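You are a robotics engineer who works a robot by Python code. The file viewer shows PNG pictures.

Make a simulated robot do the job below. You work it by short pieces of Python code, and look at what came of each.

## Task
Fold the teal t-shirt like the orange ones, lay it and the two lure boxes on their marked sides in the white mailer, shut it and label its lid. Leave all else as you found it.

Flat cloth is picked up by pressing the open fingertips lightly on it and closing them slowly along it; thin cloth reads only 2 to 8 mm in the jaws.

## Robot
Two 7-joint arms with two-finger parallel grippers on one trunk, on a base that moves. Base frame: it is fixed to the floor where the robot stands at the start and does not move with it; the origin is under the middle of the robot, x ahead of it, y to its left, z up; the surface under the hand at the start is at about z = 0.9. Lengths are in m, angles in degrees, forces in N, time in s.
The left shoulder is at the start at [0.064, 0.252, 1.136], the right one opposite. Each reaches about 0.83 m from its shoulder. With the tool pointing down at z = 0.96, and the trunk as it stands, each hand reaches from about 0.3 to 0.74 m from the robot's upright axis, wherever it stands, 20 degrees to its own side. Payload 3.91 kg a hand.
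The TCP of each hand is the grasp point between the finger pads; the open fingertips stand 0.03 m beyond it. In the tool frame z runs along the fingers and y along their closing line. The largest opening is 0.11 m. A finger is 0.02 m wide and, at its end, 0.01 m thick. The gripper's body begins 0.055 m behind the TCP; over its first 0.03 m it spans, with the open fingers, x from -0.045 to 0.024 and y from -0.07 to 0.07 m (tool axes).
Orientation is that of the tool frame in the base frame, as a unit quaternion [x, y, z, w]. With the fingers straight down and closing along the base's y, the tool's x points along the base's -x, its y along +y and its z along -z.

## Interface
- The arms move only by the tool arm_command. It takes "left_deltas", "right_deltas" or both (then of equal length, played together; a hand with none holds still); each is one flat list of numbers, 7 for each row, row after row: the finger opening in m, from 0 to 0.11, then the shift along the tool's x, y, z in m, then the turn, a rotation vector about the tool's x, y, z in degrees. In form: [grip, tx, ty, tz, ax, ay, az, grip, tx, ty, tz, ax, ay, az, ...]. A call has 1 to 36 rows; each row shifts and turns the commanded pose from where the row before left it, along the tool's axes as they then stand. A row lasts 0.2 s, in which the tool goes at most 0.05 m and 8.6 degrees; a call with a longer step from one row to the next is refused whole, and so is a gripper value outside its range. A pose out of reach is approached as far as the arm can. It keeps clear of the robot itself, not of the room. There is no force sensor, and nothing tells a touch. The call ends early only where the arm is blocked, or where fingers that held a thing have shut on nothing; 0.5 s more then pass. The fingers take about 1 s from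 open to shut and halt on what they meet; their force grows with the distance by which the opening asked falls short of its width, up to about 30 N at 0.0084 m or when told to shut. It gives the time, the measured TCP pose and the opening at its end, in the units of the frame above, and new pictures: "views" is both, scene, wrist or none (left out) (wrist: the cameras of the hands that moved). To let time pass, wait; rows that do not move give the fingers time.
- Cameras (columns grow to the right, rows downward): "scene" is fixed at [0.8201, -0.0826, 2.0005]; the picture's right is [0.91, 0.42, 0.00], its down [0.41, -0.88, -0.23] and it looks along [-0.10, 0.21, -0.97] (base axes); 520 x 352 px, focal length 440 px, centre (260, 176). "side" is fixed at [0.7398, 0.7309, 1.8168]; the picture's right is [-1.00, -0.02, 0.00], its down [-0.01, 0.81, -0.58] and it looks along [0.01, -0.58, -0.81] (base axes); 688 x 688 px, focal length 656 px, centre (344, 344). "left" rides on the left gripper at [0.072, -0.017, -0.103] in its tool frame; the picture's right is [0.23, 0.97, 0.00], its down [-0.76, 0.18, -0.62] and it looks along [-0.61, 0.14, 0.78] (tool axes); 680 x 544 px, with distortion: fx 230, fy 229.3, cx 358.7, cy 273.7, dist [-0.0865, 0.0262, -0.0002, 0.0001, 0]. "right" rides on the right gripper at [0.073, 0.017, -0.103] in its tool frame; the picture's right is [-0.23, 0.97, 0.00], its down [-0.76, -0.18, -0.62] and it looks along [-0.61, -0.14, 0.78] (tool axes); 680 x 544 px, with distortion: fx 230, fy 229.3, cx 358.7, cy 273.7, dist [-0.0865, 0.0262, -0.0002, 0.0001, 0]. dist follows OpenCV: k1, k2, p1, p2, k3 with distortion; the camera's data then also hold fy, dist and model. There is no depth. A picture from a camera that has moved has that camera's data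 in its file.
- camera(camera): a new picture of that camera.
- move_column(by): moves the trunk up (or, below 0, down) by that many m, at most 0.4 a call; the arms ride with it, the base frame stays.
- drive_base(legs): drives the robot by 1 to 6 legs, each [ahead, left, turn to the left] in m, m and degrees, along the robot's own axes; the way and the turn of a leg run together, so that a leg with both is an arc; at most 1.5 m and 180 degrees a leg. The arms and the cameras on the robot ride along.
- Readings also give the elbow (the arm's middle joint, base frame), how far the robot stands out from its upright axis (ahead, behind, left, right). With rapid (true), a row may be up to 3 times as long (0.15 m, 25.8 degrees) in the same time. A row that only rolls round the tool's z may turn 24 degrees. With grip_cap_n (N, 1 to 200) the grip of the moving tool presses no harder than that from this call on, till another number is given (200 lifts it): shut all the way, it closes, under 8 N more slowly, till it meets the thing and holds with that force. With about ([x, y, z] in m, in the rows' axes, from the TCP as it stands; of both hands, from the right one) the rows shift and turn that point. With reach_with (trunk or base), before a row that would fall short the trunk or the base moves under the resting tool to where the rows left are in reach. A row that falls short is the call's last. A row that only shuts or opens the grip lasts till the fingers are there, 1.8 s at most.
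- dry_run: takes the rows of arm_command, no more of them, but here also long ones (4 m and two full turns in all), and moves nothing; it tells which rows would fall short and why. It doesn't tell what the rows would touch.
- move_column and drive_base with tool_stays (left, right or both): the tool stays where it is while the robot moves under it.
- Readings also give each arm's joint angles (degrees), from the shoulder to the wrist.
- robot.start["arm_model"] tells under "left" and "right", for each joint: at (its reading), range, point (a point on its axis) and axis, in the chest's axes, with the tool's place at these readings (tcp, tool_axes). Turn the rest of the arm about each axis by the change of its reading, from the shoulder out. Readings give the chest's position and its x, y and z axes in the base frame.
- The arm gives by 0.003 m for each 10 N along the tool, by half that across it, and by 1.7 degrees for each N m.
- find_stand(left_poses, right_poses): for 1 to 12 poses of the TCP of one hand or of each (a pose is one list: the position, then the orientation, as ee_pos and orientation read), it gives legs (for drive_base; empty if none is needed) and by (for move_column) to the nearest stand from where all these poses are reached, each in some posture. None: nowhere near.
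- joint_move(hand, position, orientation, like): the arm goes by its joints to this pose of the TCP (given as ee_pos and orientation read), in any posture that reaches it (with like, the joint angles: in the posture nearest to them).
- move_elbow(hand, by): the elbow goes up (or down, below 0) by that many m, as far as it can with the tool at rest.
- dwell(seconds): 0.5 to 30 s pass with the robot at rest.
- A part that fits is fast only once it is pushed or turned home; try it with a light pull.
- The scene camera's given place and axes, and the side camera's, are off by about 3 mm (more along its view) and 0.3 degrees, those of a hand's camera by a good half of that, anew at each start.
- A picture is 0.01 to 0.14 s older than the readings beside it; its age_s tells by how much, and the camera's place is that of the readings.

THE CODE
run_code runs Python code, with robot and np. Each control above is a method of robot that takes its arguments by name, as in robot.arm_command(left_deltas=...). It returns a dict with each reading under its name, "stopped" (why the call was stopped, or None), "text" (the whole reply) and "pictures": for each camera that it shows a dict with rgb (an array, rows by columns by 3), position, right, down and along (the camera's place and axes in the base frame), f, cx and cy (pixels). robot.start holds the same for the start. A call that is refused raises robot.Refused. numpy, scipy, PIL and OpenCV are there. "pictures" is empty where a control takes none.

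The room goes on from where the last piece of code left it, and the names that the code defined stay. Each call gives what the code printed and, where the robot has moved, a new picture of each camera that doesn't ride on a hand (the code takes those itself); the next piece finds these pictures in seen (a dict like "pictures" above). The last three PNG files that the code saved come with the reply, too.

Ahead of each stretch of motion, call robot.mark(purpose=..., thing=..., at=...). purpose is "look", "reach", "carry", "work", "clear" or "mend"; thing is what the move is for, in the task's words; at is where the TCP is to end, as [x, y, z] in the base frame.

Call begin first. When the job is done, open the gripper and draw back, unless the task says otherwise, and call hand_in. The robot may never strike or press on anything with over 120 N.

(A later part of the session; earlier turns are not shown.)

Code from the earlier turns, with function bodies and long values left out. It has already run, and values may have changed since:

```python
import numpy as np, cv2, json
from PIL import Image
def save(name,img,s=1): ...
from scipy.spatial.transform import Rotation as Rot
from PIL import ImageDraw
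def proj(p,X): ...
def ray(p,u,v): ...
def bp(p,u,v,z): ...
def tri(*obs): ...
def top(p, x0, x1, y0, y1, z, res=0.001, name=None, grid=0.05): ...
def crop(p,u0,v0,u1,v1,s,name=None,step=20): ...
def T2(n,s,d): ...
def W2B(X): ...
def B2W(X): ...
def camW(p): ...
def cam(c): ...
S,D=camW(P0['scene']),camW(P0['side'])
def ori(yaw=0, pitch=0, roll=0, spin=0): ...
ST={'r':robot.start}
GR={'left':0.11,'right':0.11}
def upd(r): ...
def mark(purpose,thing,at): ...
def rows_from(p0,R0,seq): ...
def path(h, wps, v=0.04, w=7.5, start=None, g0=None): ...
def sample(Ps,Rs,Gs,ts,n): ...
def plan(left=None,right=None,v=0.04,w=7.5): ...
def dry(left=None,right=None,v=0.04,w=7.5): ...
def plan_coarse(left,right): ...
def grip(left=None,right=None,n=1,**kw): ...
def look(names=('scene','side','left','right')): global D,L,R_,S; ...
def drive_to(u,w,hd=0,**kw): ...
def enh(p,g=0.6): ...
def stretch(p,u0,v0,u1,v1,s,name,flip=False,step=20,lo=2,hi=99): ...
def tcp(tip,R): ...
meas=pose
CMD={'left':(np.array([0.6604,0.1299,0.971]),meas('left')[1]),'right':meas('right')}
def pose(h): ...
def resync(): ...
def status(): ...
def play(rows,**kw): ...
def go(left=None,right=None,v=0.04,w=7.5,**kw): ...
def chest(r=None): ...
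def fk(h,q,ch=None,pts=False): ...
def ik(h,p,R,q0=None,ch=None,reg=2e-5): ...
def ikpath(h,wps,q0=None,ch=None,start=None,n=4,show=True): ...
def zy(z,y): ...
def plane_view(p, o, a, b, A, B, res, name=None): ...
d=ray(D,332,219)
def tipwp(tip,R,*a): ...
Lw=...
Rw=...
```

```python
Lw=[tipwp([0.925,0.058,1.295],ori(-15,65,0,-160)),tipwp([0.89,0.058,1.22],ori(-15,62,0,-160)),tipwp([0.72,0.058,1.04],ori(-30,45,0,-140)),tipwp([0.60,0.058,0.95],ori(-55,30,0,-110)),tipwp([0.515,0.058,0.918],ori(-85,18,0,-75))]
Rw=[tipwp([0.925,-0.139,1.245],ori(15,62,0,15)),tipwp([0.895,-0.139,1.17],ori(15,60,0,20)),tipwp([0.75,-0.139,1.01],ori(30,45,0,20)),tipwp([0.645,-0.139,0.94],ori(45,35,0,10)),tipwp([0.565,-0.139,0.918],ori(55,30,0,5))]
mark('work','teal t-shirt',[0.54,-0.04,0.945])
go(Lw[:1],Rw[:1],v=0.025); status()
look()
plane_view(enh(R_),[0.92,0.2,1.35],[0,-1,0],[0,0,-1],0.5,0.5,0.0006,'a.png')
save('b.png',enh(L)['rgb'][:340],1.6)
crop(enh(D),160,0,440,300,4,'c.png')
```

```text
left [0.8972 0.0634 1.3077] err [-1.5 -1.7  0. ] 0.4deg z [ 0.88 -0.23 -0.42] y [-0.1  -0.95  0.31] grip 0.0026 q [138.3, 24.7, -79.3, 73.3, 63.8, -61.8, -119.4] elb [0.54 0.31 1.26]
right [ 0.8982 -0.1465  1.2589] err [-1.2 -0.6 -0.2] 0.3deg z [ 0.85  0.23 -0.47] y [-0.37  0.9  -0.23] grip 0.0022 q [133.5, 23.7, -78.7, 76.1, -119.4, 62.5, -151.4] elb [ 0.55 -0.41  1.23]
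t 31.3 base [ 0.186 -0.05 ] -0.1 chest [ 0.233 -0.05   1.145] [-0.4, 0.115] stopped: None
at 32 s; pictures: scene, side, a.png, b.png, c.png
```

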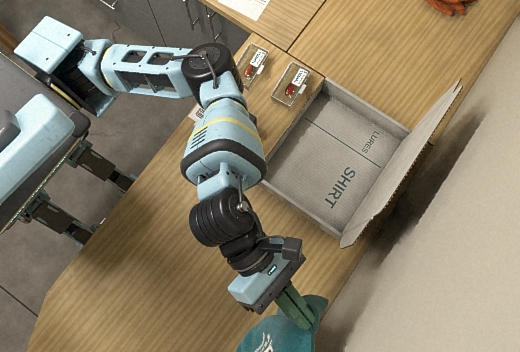

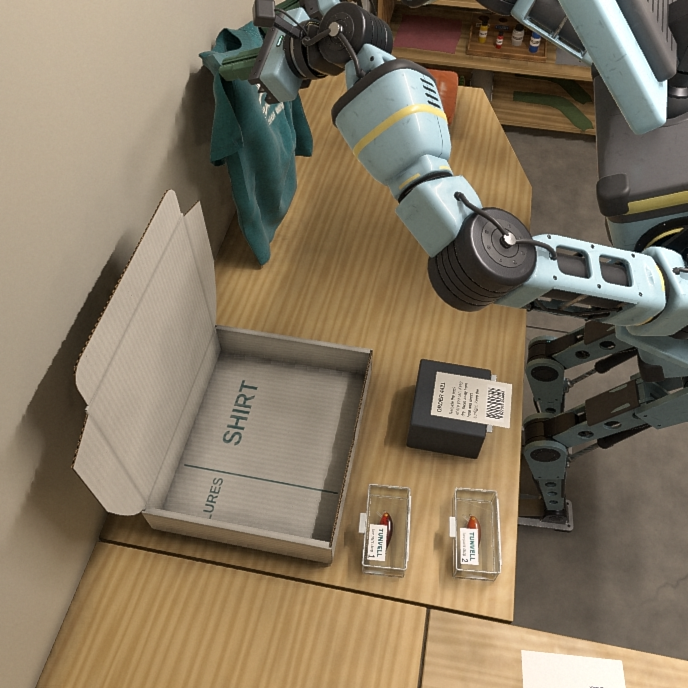

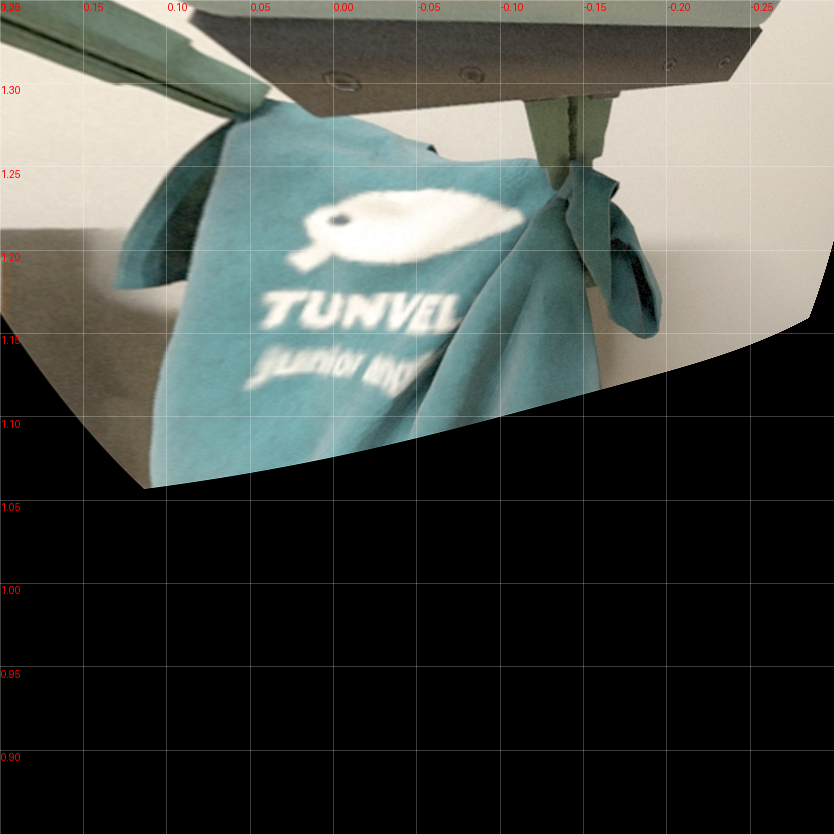

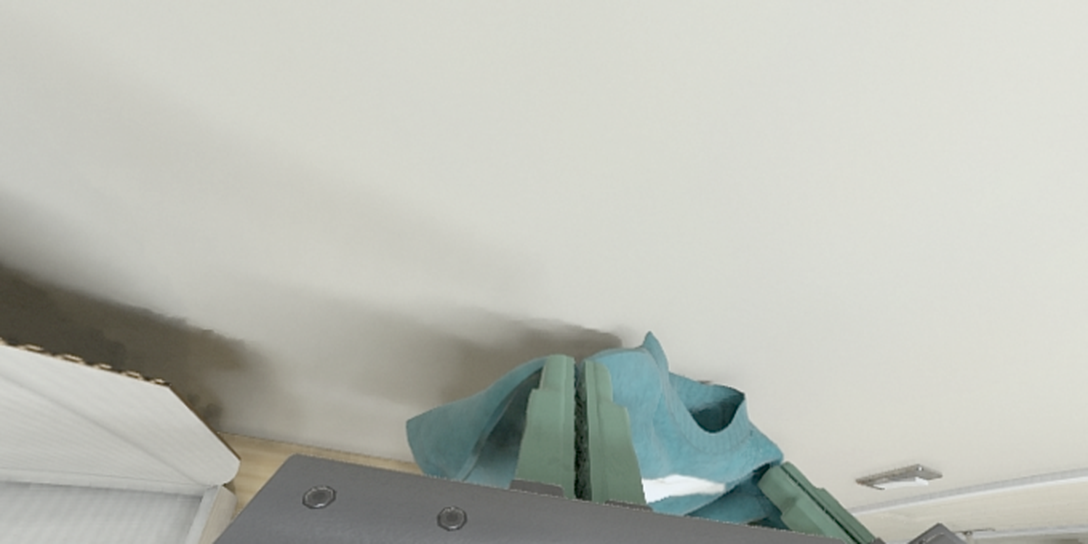

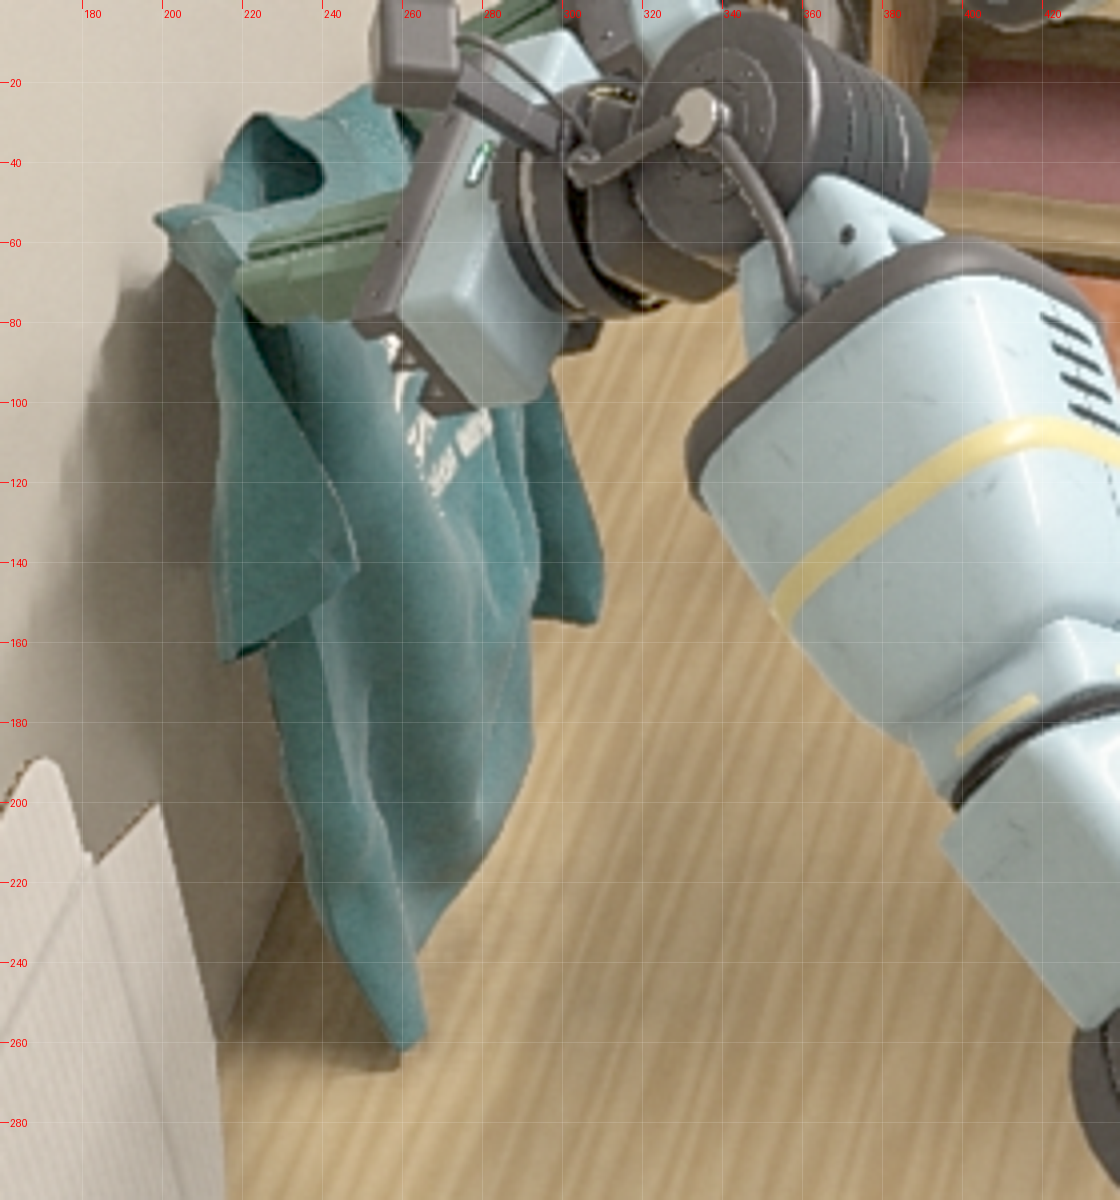

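```python
Lw=[tipwp([0.87,0.058,1.265],ori(-15,62,0,-160)),tipwp([0.72,0.058,1.12],ori(-30,45,0,-140)),tipwp([0.59,0.058,0.995],ori(-60,28,0,-105)),tipwp([0.51,0.058,0.918],ori(-88,18,0,-72))]
Rw=[tipwp([0.87,-0.139,1.215],ori(15,60,0,18)),tipwp([0.72,-0.139,1.07],ori(30,45,0,20)),tipwp([0.61,-0.139,0.965],ori(48,33,0,10)),tipwp([0.56,-0.139,0.918],ori(58,28,0,5))]
dry(Lw,Rw,v=0.03)
go(Lw,Rw,v=0.03); status()
look()
top(enh(S),0.38,1.0,-0.35,0.3,0.905,0.0007,'a.png')
save('b.png',enh(R_)['rgb'][:340][::-1,::-1],2);save('c.png',enh(L)['rgb'][:340],2)
```

```text
18 rows: every row is in reach
left [0.5093 0.0675 0.9453] err [-0.4  0.2 -1.2] 0.5deg z [ 0.01 -0.3  -0.95] y [ 0.34 -0.89  0.29] grip 0.0026 q [113.1, 49.2, -88.2, 142.0, 85.9, -73.8, -66.9] elb [0.49 0.43 1.12]
right [ 0.5518 -0.1512  0.945 ] err [-0.7 -0.2  0.5] 0.4deg z [ 0.25  0.4  -0.88] y [-0.89  0.46 -0.04] grip 0.0022 q [114.2, 49.4, -92.7, 142.0, -111.8, 65.4, -146.3] elb [ 0.49 -0.54  1.12]
t 37.5 base [ 0.186 -0.05 ] -0.1 chest [ 0.233 -0.05   1.145] [-0.4, 0.115] stopped: None
at 38 s; pictures: scene, side, a.png, b.png, c.png
```

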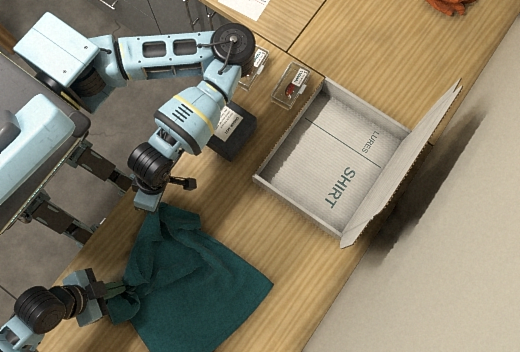

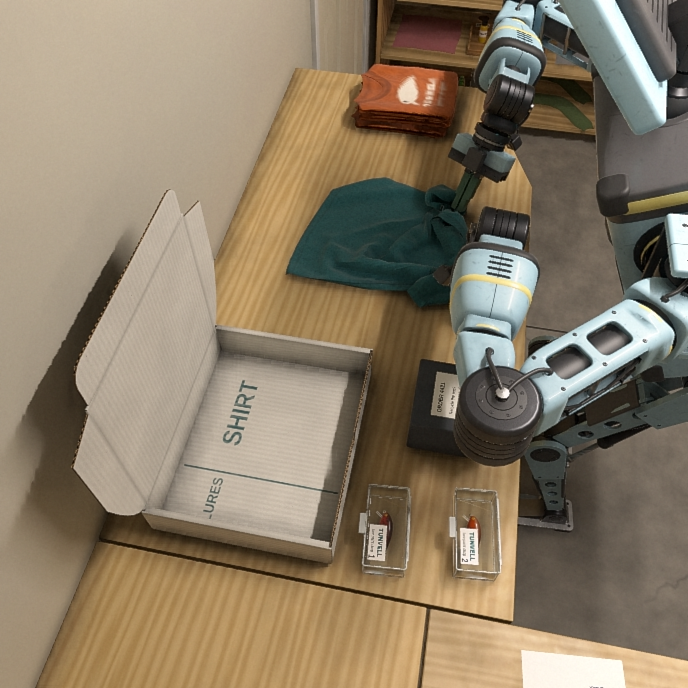

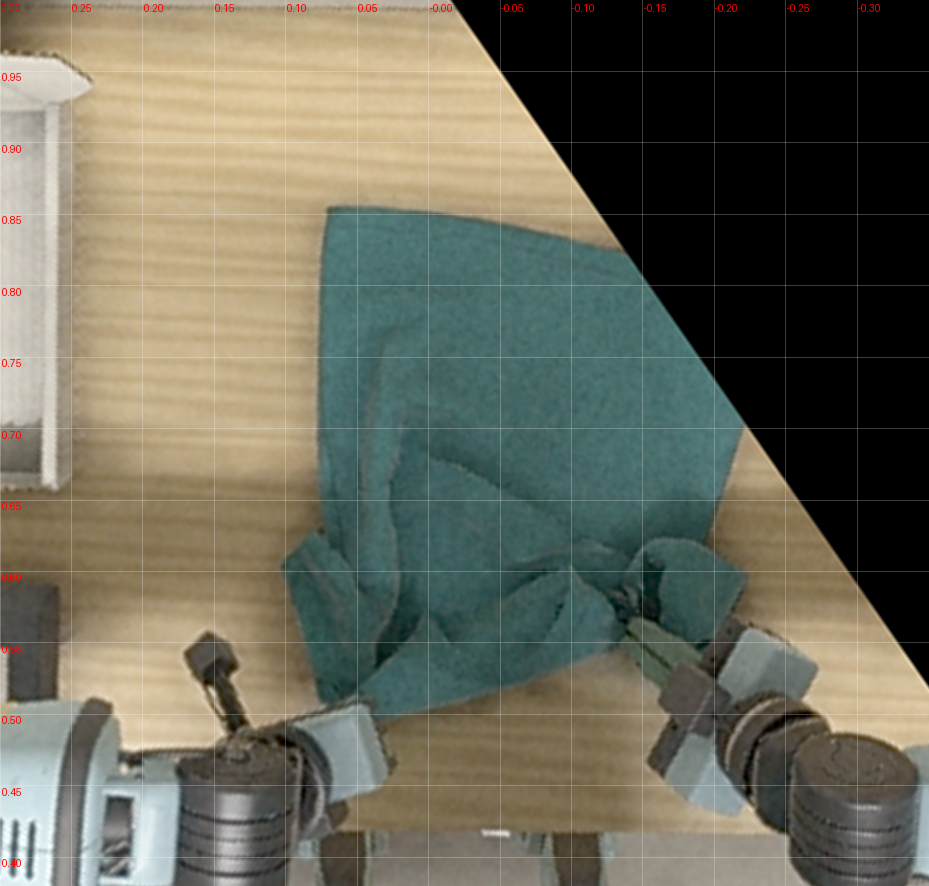

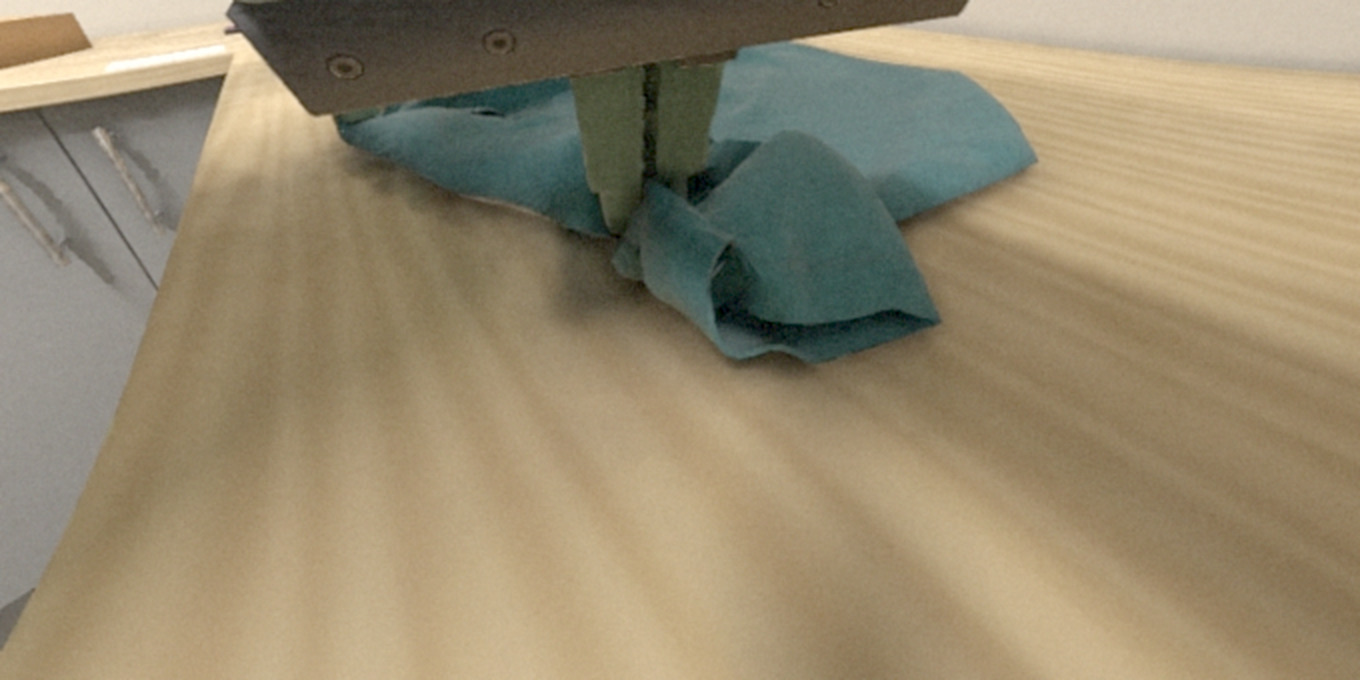

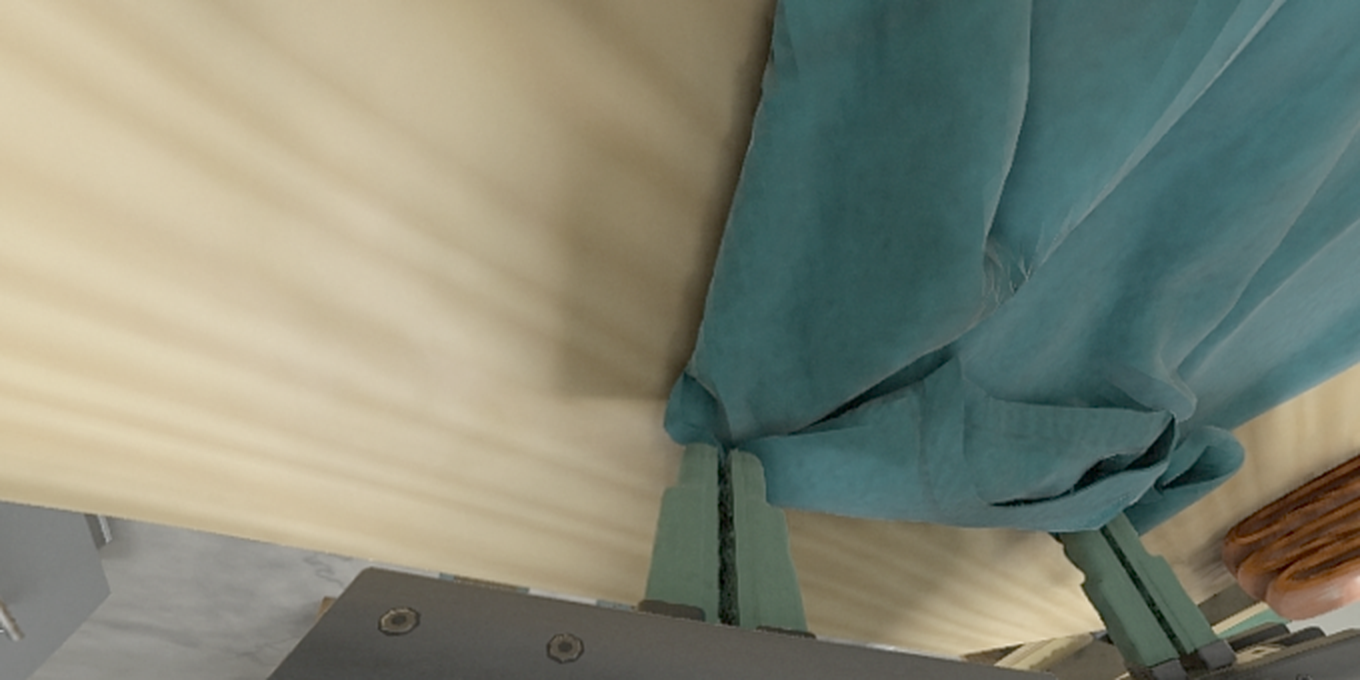

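```python
p,R=pose('right')
mark('clear','teal t-shirt',[0.57,-0.17,1.04])
go(right=[(p+[0,0,0.001],R,0.035,0.0004)][:0] or None) if False else None
grip(right=0.035)
go(right=[(p-0.04*R[:,2]+[0,0,0.01],R,0.04),([0.575,-0.165,1.04],ori(35,8),0.045)]); status()
look()
top(enh(D),0.38,1.0,-0.35,0.3,0.91,0.0007,'a.png')
save('b.png',enh(R_)['rgb'][:340][::-1,::-1],2);save('c.png',enh(L)['rgb'][:340],2)
```

```text
left [0.51   0.0679 0.9453] err [ 0.3  0.6 -1.2] 0.5deg z [ 0.01 -0.3  -0.95] y [ 0.34 -0.9   0.29] grip 0.0026 q [113.1, 49.2, -88.2, 141.9, 86.0, -73.8, -67.0] elb [0.49 0.43 1.12]
right [ 0.5461 -0.1621  0.9749] err [-28.9   2.9 -65.1] 34.1deg z [ 0.25  0.4  -0.88] y [-0.88  0.47 -0.03] grip 0.0392 q [117.7, 52.1, -89.3, 143.9, -104.9, 67.0, -147.8] elb [ 0.48 -0.55  1.14]
t 44.2 base [ 0.186 -0.05 ] -0.1 chest [ 0.234 -0.05   1.145] [-0.4, 0.115] stopped: None
at 45 s; pictures: scene, side, a.png, b.png, c.png
```

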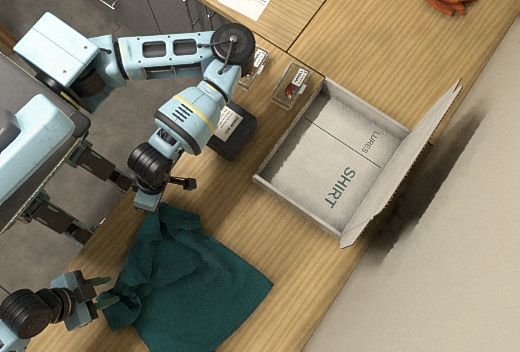

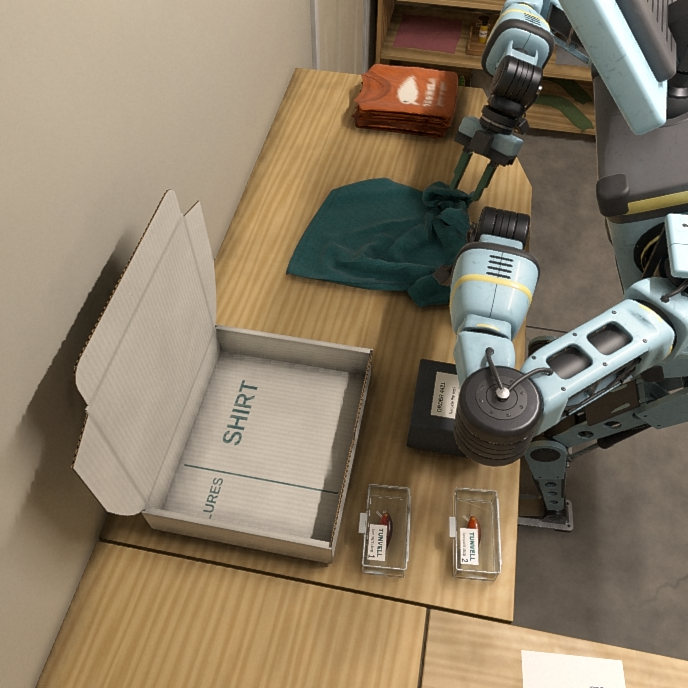

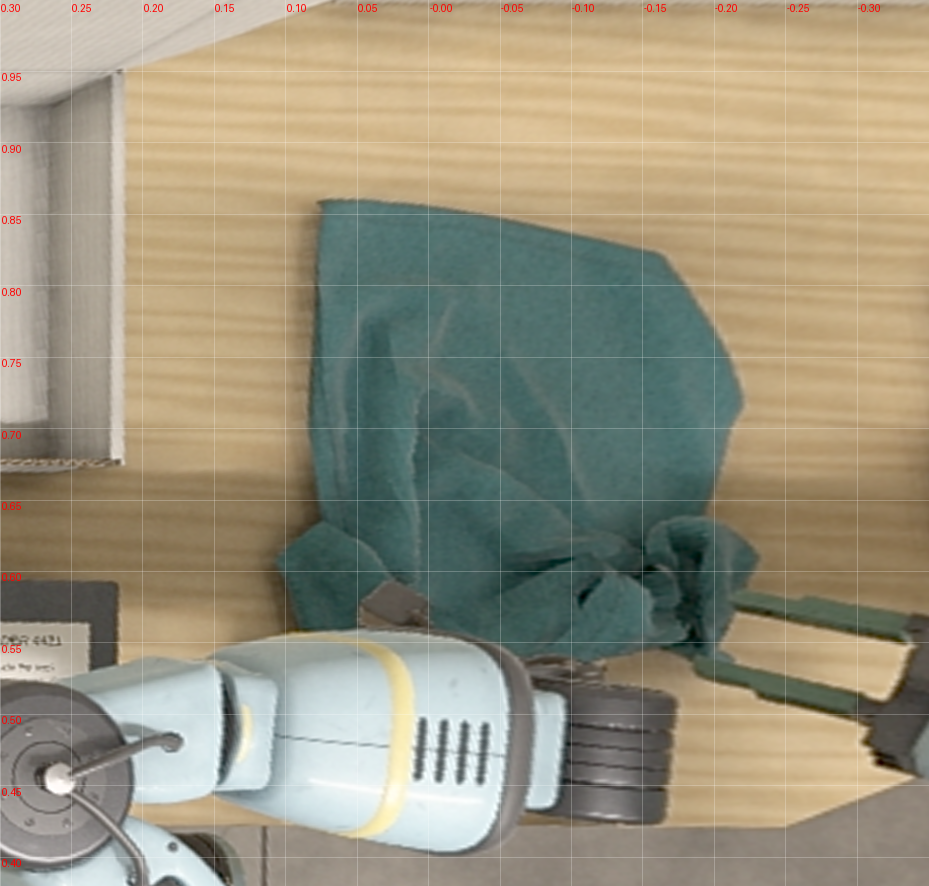

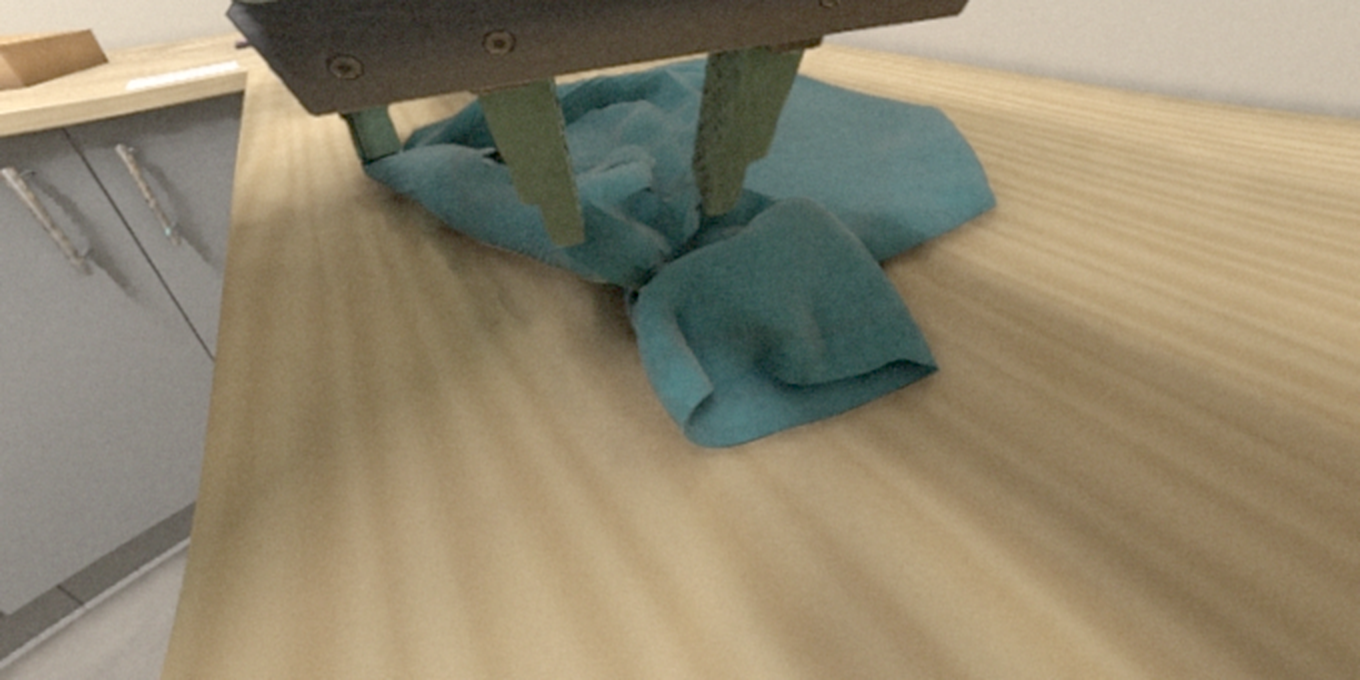

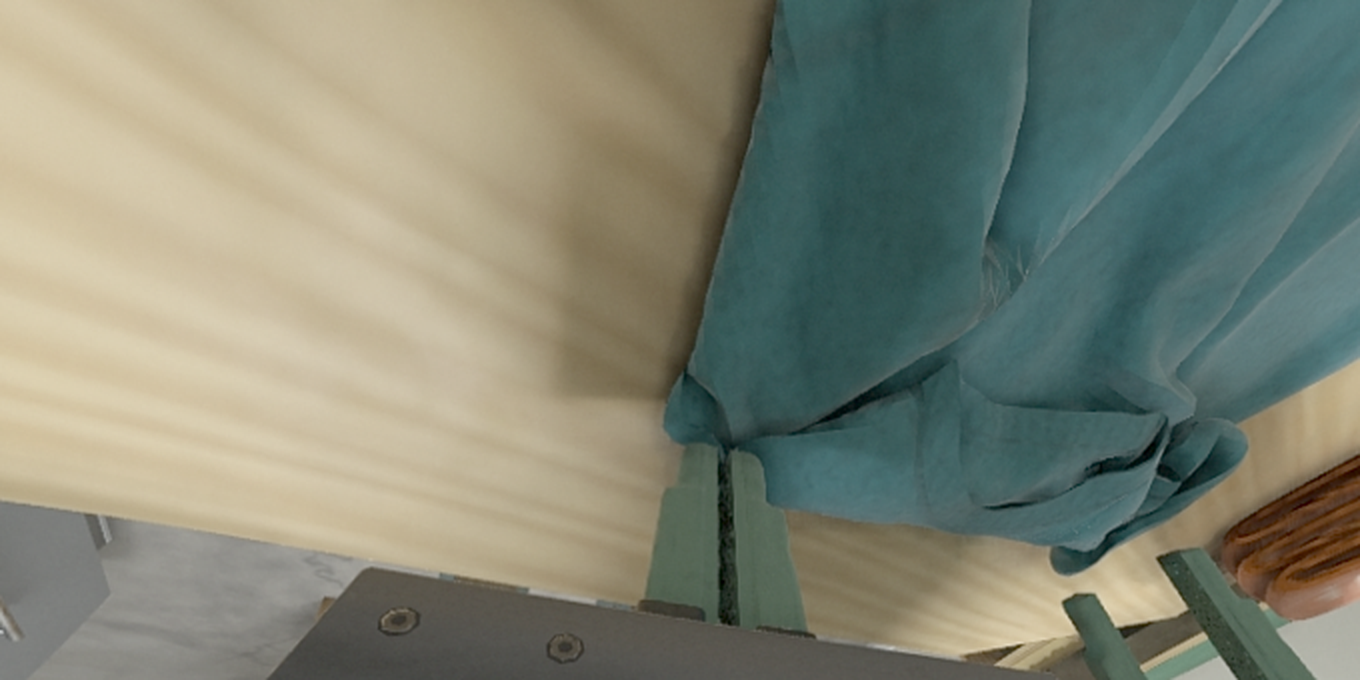

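```python
CMD['right']=meas('right'); GR['right']=0.04
_play=play
def play(rows,**kw):
    r=_play(rows,**kw)
    for h in rows:
        p,R=meas(h)
        if np.linalg.norm(p-CMD[h][0])>0.013 or np.degrees(Rot.from_matrix(R.T@CMD[h][1]).magnitude())>5 or 'short' in r['text']:
            print('SHORT?',h,(p-CMD[h][0]).round(3),[l for l in r['text'].split('\n') if not l.startswith(('left_','right_','chest','robot x','stands','trunk','time_s'))]); CMD[h]=(p,R)
    return r
print(ST['r']['text'])
mark('reach','teal t-shirt',[0.60,-0.13,1.02])
go(right=[([0.60,-0.13,1.02],ori(35,5),0.045)]); status()
look()
top(enh(R_),0.48,0.73,-0.27,0.03,0.925,0.0003,'a.png',0.025)
stretch(R_,200,0,560,300,4,'b.png',True)
stretch(D,390,165,490,260,10,'c.png',step=10)
```

```text
time_s: 44.2
left_ee_pos: [0.514, -0.0217, 0.9453]
left_orientation: [0.985, 0.086, -0.033, 0.149]
left_gripper_width: 0.0026
left_joint angles: [113.1, 49.2, -88.2, 141.9, 86.0, -73.8, -67.0]
left_elbow: [0.5601, 0.341, 1.1211]
right_ee_pos: [0.5096, -0.2545, 0.9749]
right_orientation: [-0.431, 0.869, 0.092, 0.226]
right_gripper_width: 0.0392
right_joint angles: [117.7, 52.1, -89.3, 143.9, -104.9, 67.0, -147.8]
right_elbow: [0.3759, -0.6221, 1.139]
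right hand out of reach, approached as far as the arm can: row 1 (row 1: joint 4 at its end (1 is at the shoulder); short by 0.01 m and 0.0 degrees)
right joints allow a turn about the tool's z of: [330.0, -20.0]
trunk travel left (down, up): [-0.4, 0.115]
robot x, y, heading: [0.1742, -0.0812, -10.1]
stands out: [0.41, 0.29, 0.55, 0.56]
chest position: [0.2216, -0.0899, 1.1446]
chest axes: [[0.8779, -0.157, -0.4523], [0.176, 0.9844, -0.0001], [0.4452, -0.0795, 0.8919]]
left [0.5097 0.0669 0.9459] err [ 0.  -0.3 -0.6] 0.5deg z [ 0.01 -0.3  -0.95] y [ 0.34 -0.9   0.29] grip 0.0026 q [112.9, 49.1, -88.3, 141.9, 85.8, -73.7, -66.9] elb [0.49 0.43 1.12]
right [ 0.5992 -0.1298  1.0202] err [-0.8  0.2  0.2] 0.5deg z [ 0.07  0.05 -1.  ] y [-0.58  0.81 -0.  ] grip 0.0451 q [128.0, 30.1, -88.8, 118.2, -82.2, 88.7, -127.2] elb [ 0.55 -0.44  1.2 ]
t 46.1 base [ 0.186 -0.05 ] -0.1 chest [ 0.233 -0.051  1.146] [-0.4, 0.115] stopped: None
at 46 s; pictures: scene, side, a.png, b.png, c.png
```

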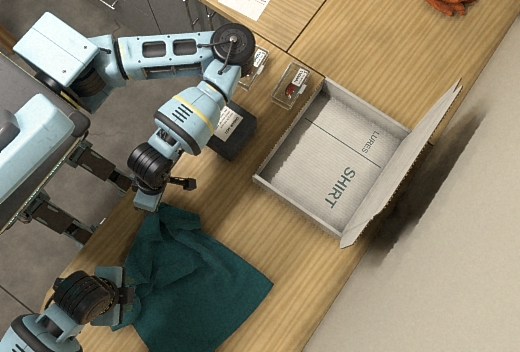

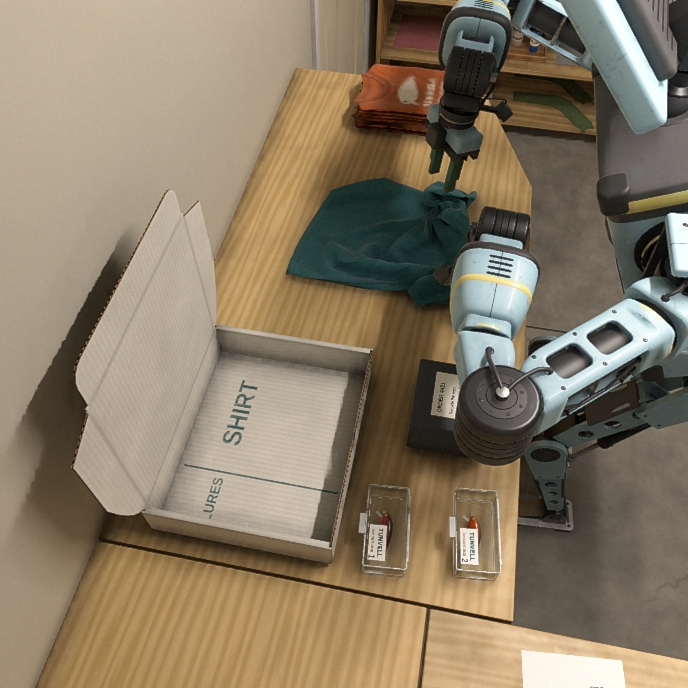

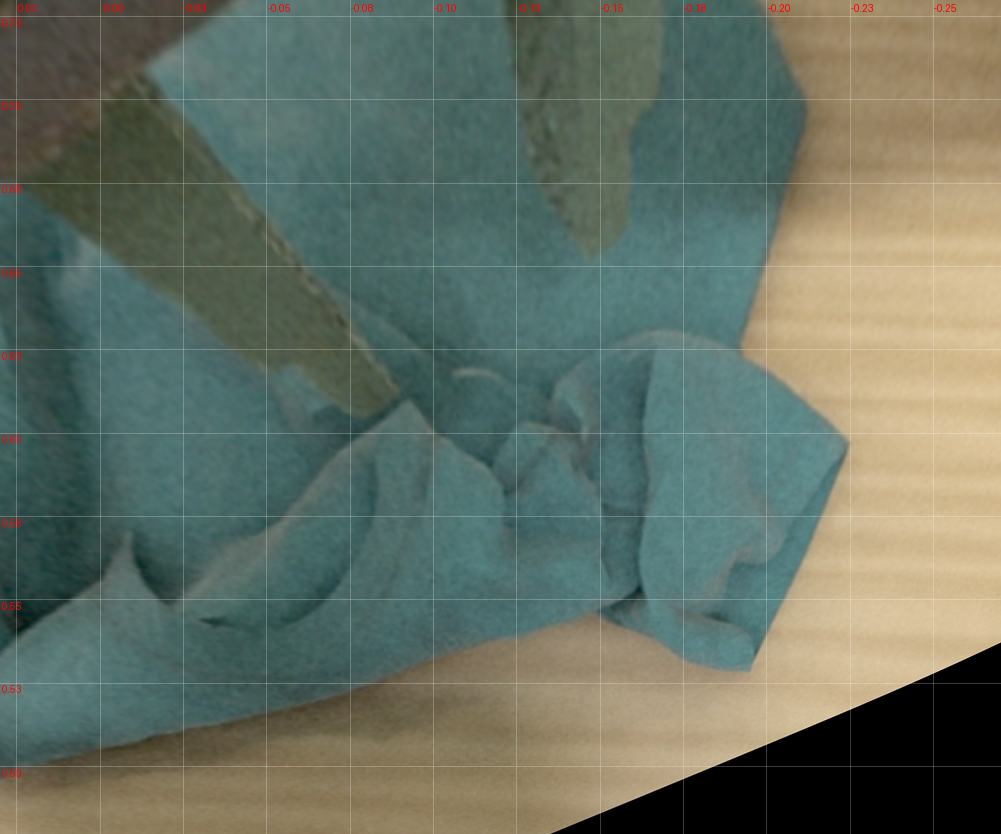

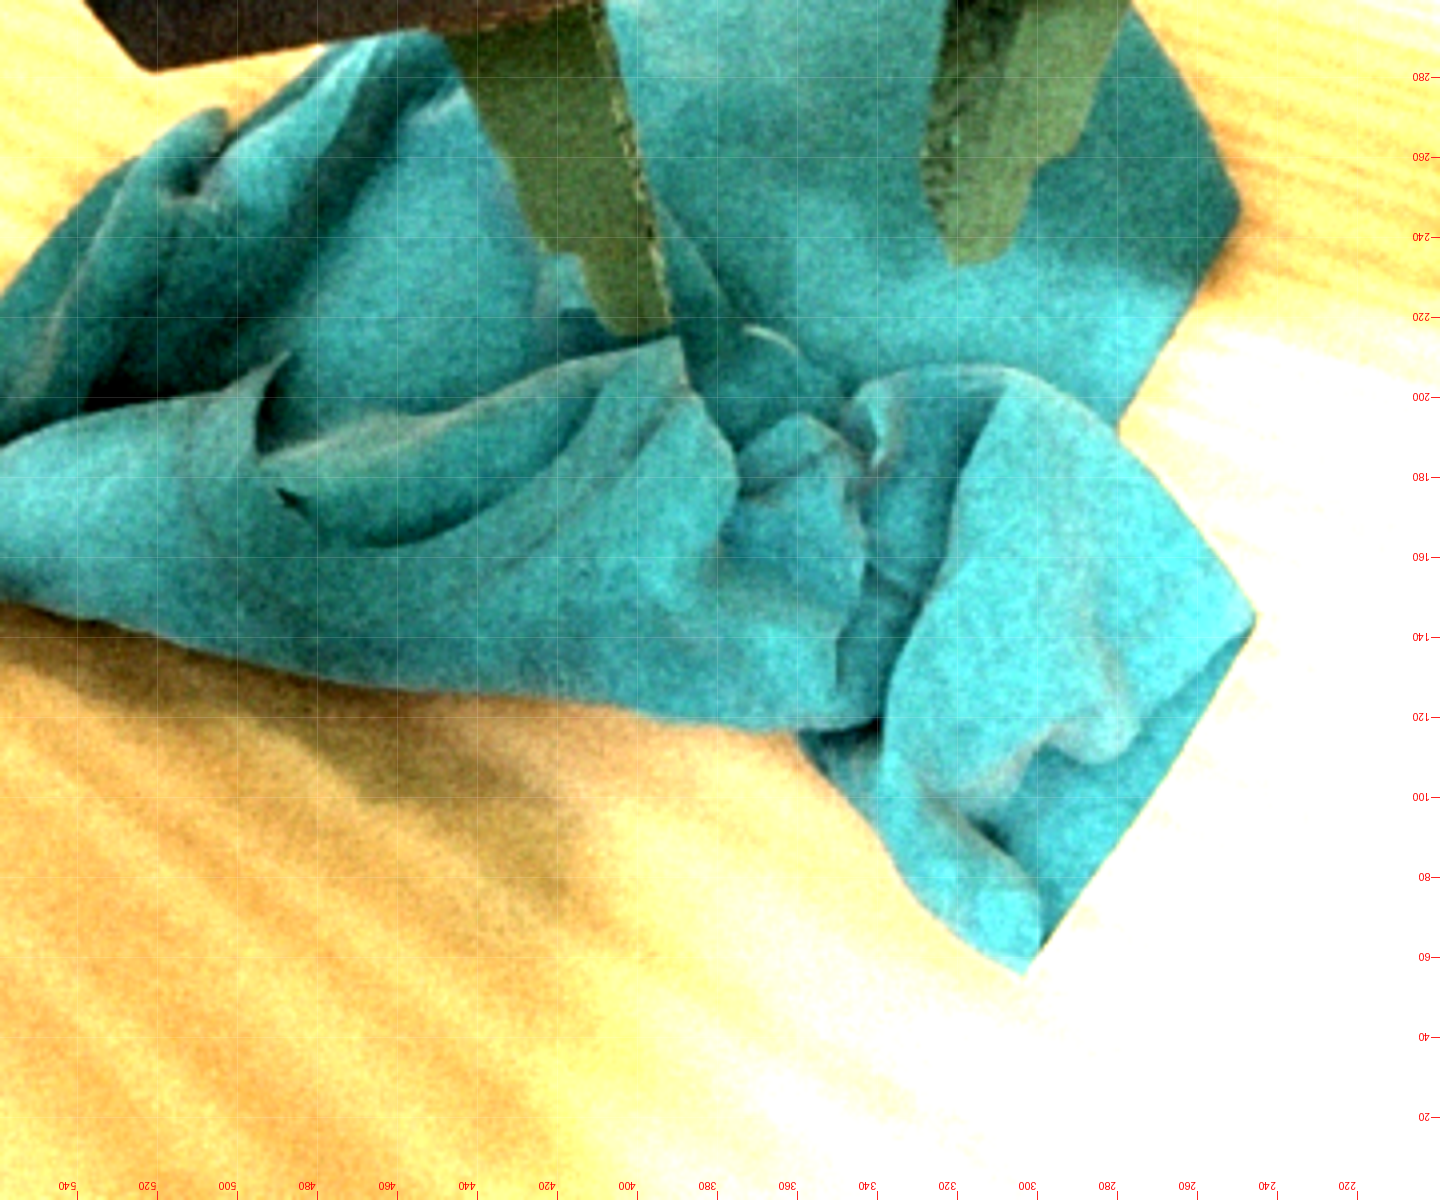

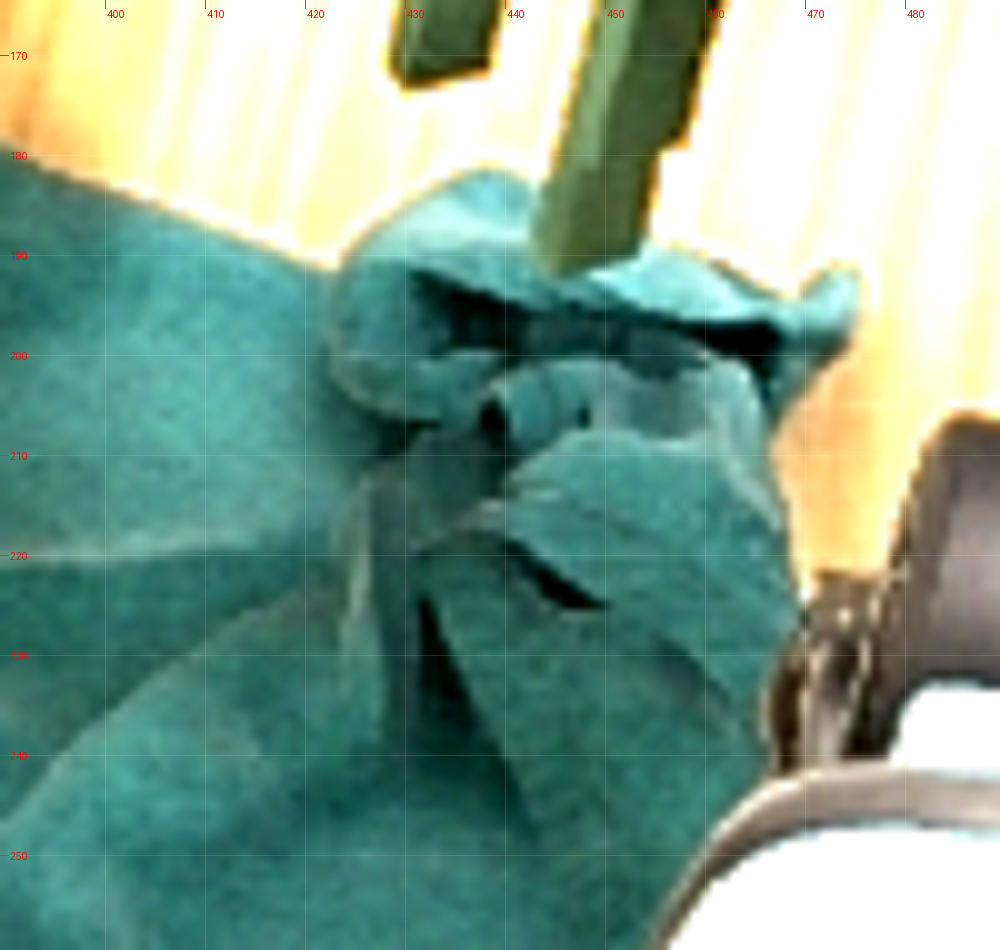

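```python
R4,L4,D4=R_,L,D
print('neck R',tri((R4,389,215),(D4,431,219)),tri((R4,389,215),(L4,583,207)))
print('neck L',tri((R4,487,211),(L4,478,181)))
print('bump',tri((R4,358,195),(D4,440,203)))
print('shoulder',tri((R4,375,182),(D4,447,208)))
print('sleeve root',tri((R4,345,201),(D4,431,206)))
print('sleeve hump',tri((R4,307,207),(D4,424,191)))
print('sleeve corner',tri((R4,245,144),(D4,438,181.5)))
print('sleeve low corner',tri((R4,303,56),(D4,474,191)))
print('fold',tri((R4,365,213),(D4,426,213)))
stretch(L4,430,130,640,320,6,'a.png')
```

```text
neck R (array([ 0.6109, -0.0951,  0.9284]), [2.4, 1.1]) (array([ 0.6136, -0.0936,  0.9267]), [4.2, 6.4])
neck L (array([0.577 , 0.0025, 0.9103]), [3.3, 5.1])
bump (array([ 0.5988, -0.1308,  0.9394]), [2.4, 1.0])
shoulder (array([ 0.5843, -0.122 ,  0.9374]), [2.1, 0.8])
sleeve root (array([ 0.6152, -0.1367,  0.9233]), [2.3, 1.0])
sleeve hump (array([ 0.6321, -0.1679,  0.9297]), [4.6, 2.0])
sleeve corner (array([ 0.608 , -0.2333,  0.9029]), [4.8, 2.0])
sleeve low corner (array([ 0.5334, -0.1953,  0.925 ]), [7.5, 2.0])
fold (array([ 0.6214, -0.1152,  0.9224]), [3.6, 1.7])
at 46 s; pictures: a.png
```

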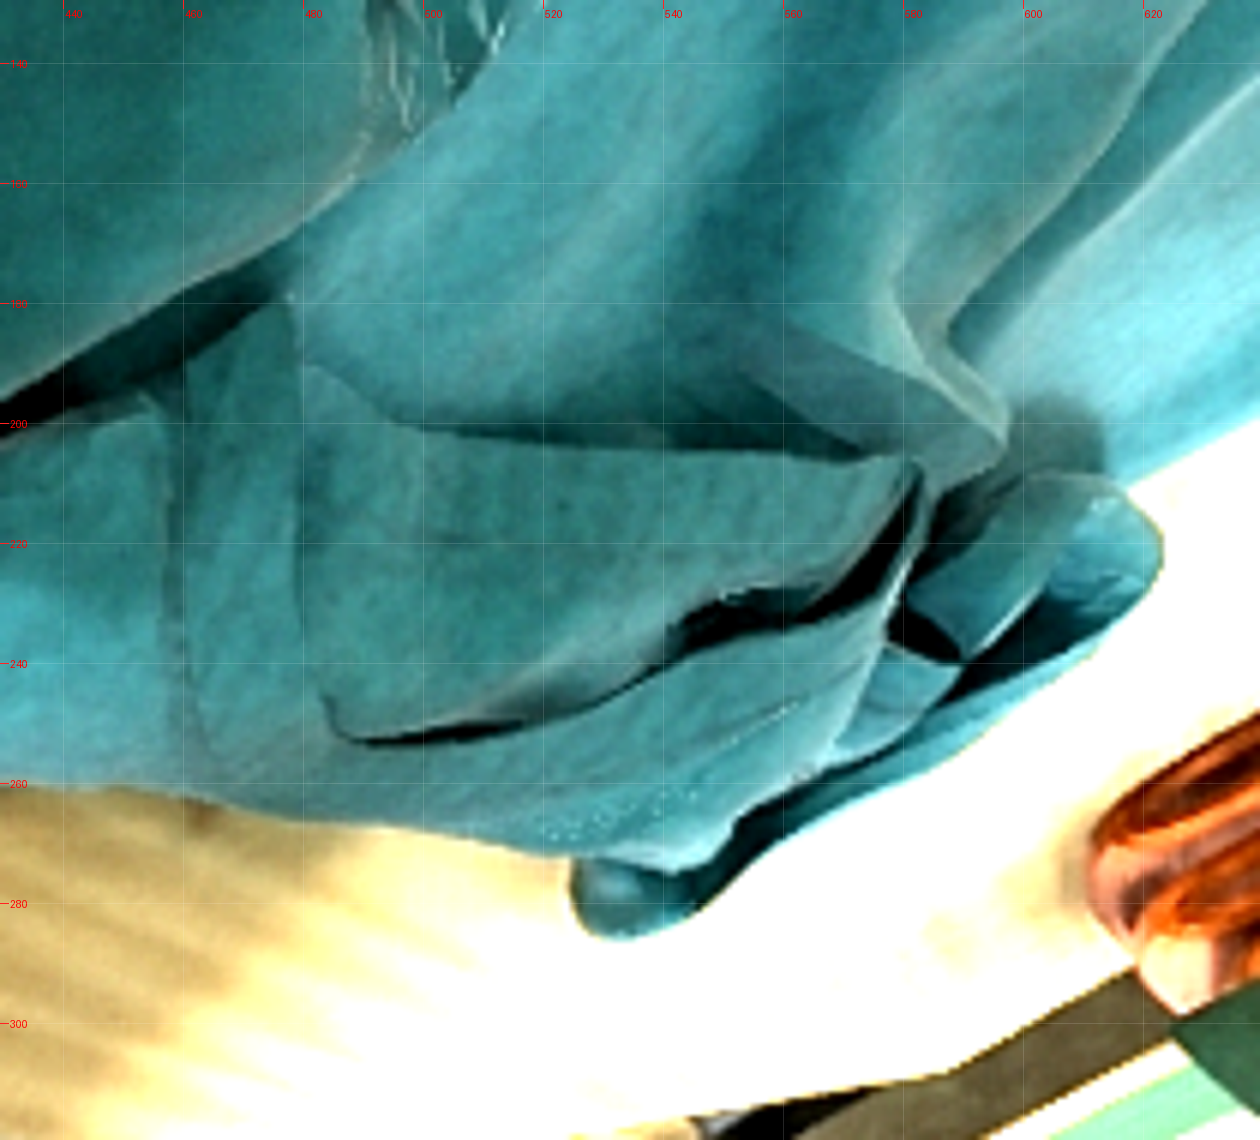

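```python
Rr=ori(-41,0)
g=tcp([0.596,-0.133,0.920],Rr)
mark('reach','teal t-shirt',g)
go(right=[(g+[0,0,0.035],Rr,0.034),(g,Rr,0.034,0.02)]); status()
look(['right']); save('a.png',enh(R_)['rgb'][:340][::-1,::-1],2)
```

```text
left [0.5097 0.0672 0.9464] err [-0.  -0.  -0.1] 0.5deg z [ 0.02 -0.3  -0.95] y [ 0.34 -0.89  0.29] grip 0.0026 q [112.6, 49.1, -88.5, 141.8, 85.4, -73.5, -67.0] elb [0.49 0.43 1.12]
right [ 0.5959 -0.1324  0.9505] err [-0.1  0.6  0.5] 0.3deg z [ 0. -0. -1.] y [ 0.66  0.76 -0.  ] grip 0.0333 q [124.8, 28.4, -98.6, 117.2, -85.9, 82.8, -51.2] elb [ 0.55 -0.44  1.18]
t 49.0 base [ 0.186 -0.05 ] -0.1 chest [ 0.233 -0.05   1.148] [-0.4, 0.115] stopped: None
at 49 s; pictures: scene, side, a.png
```

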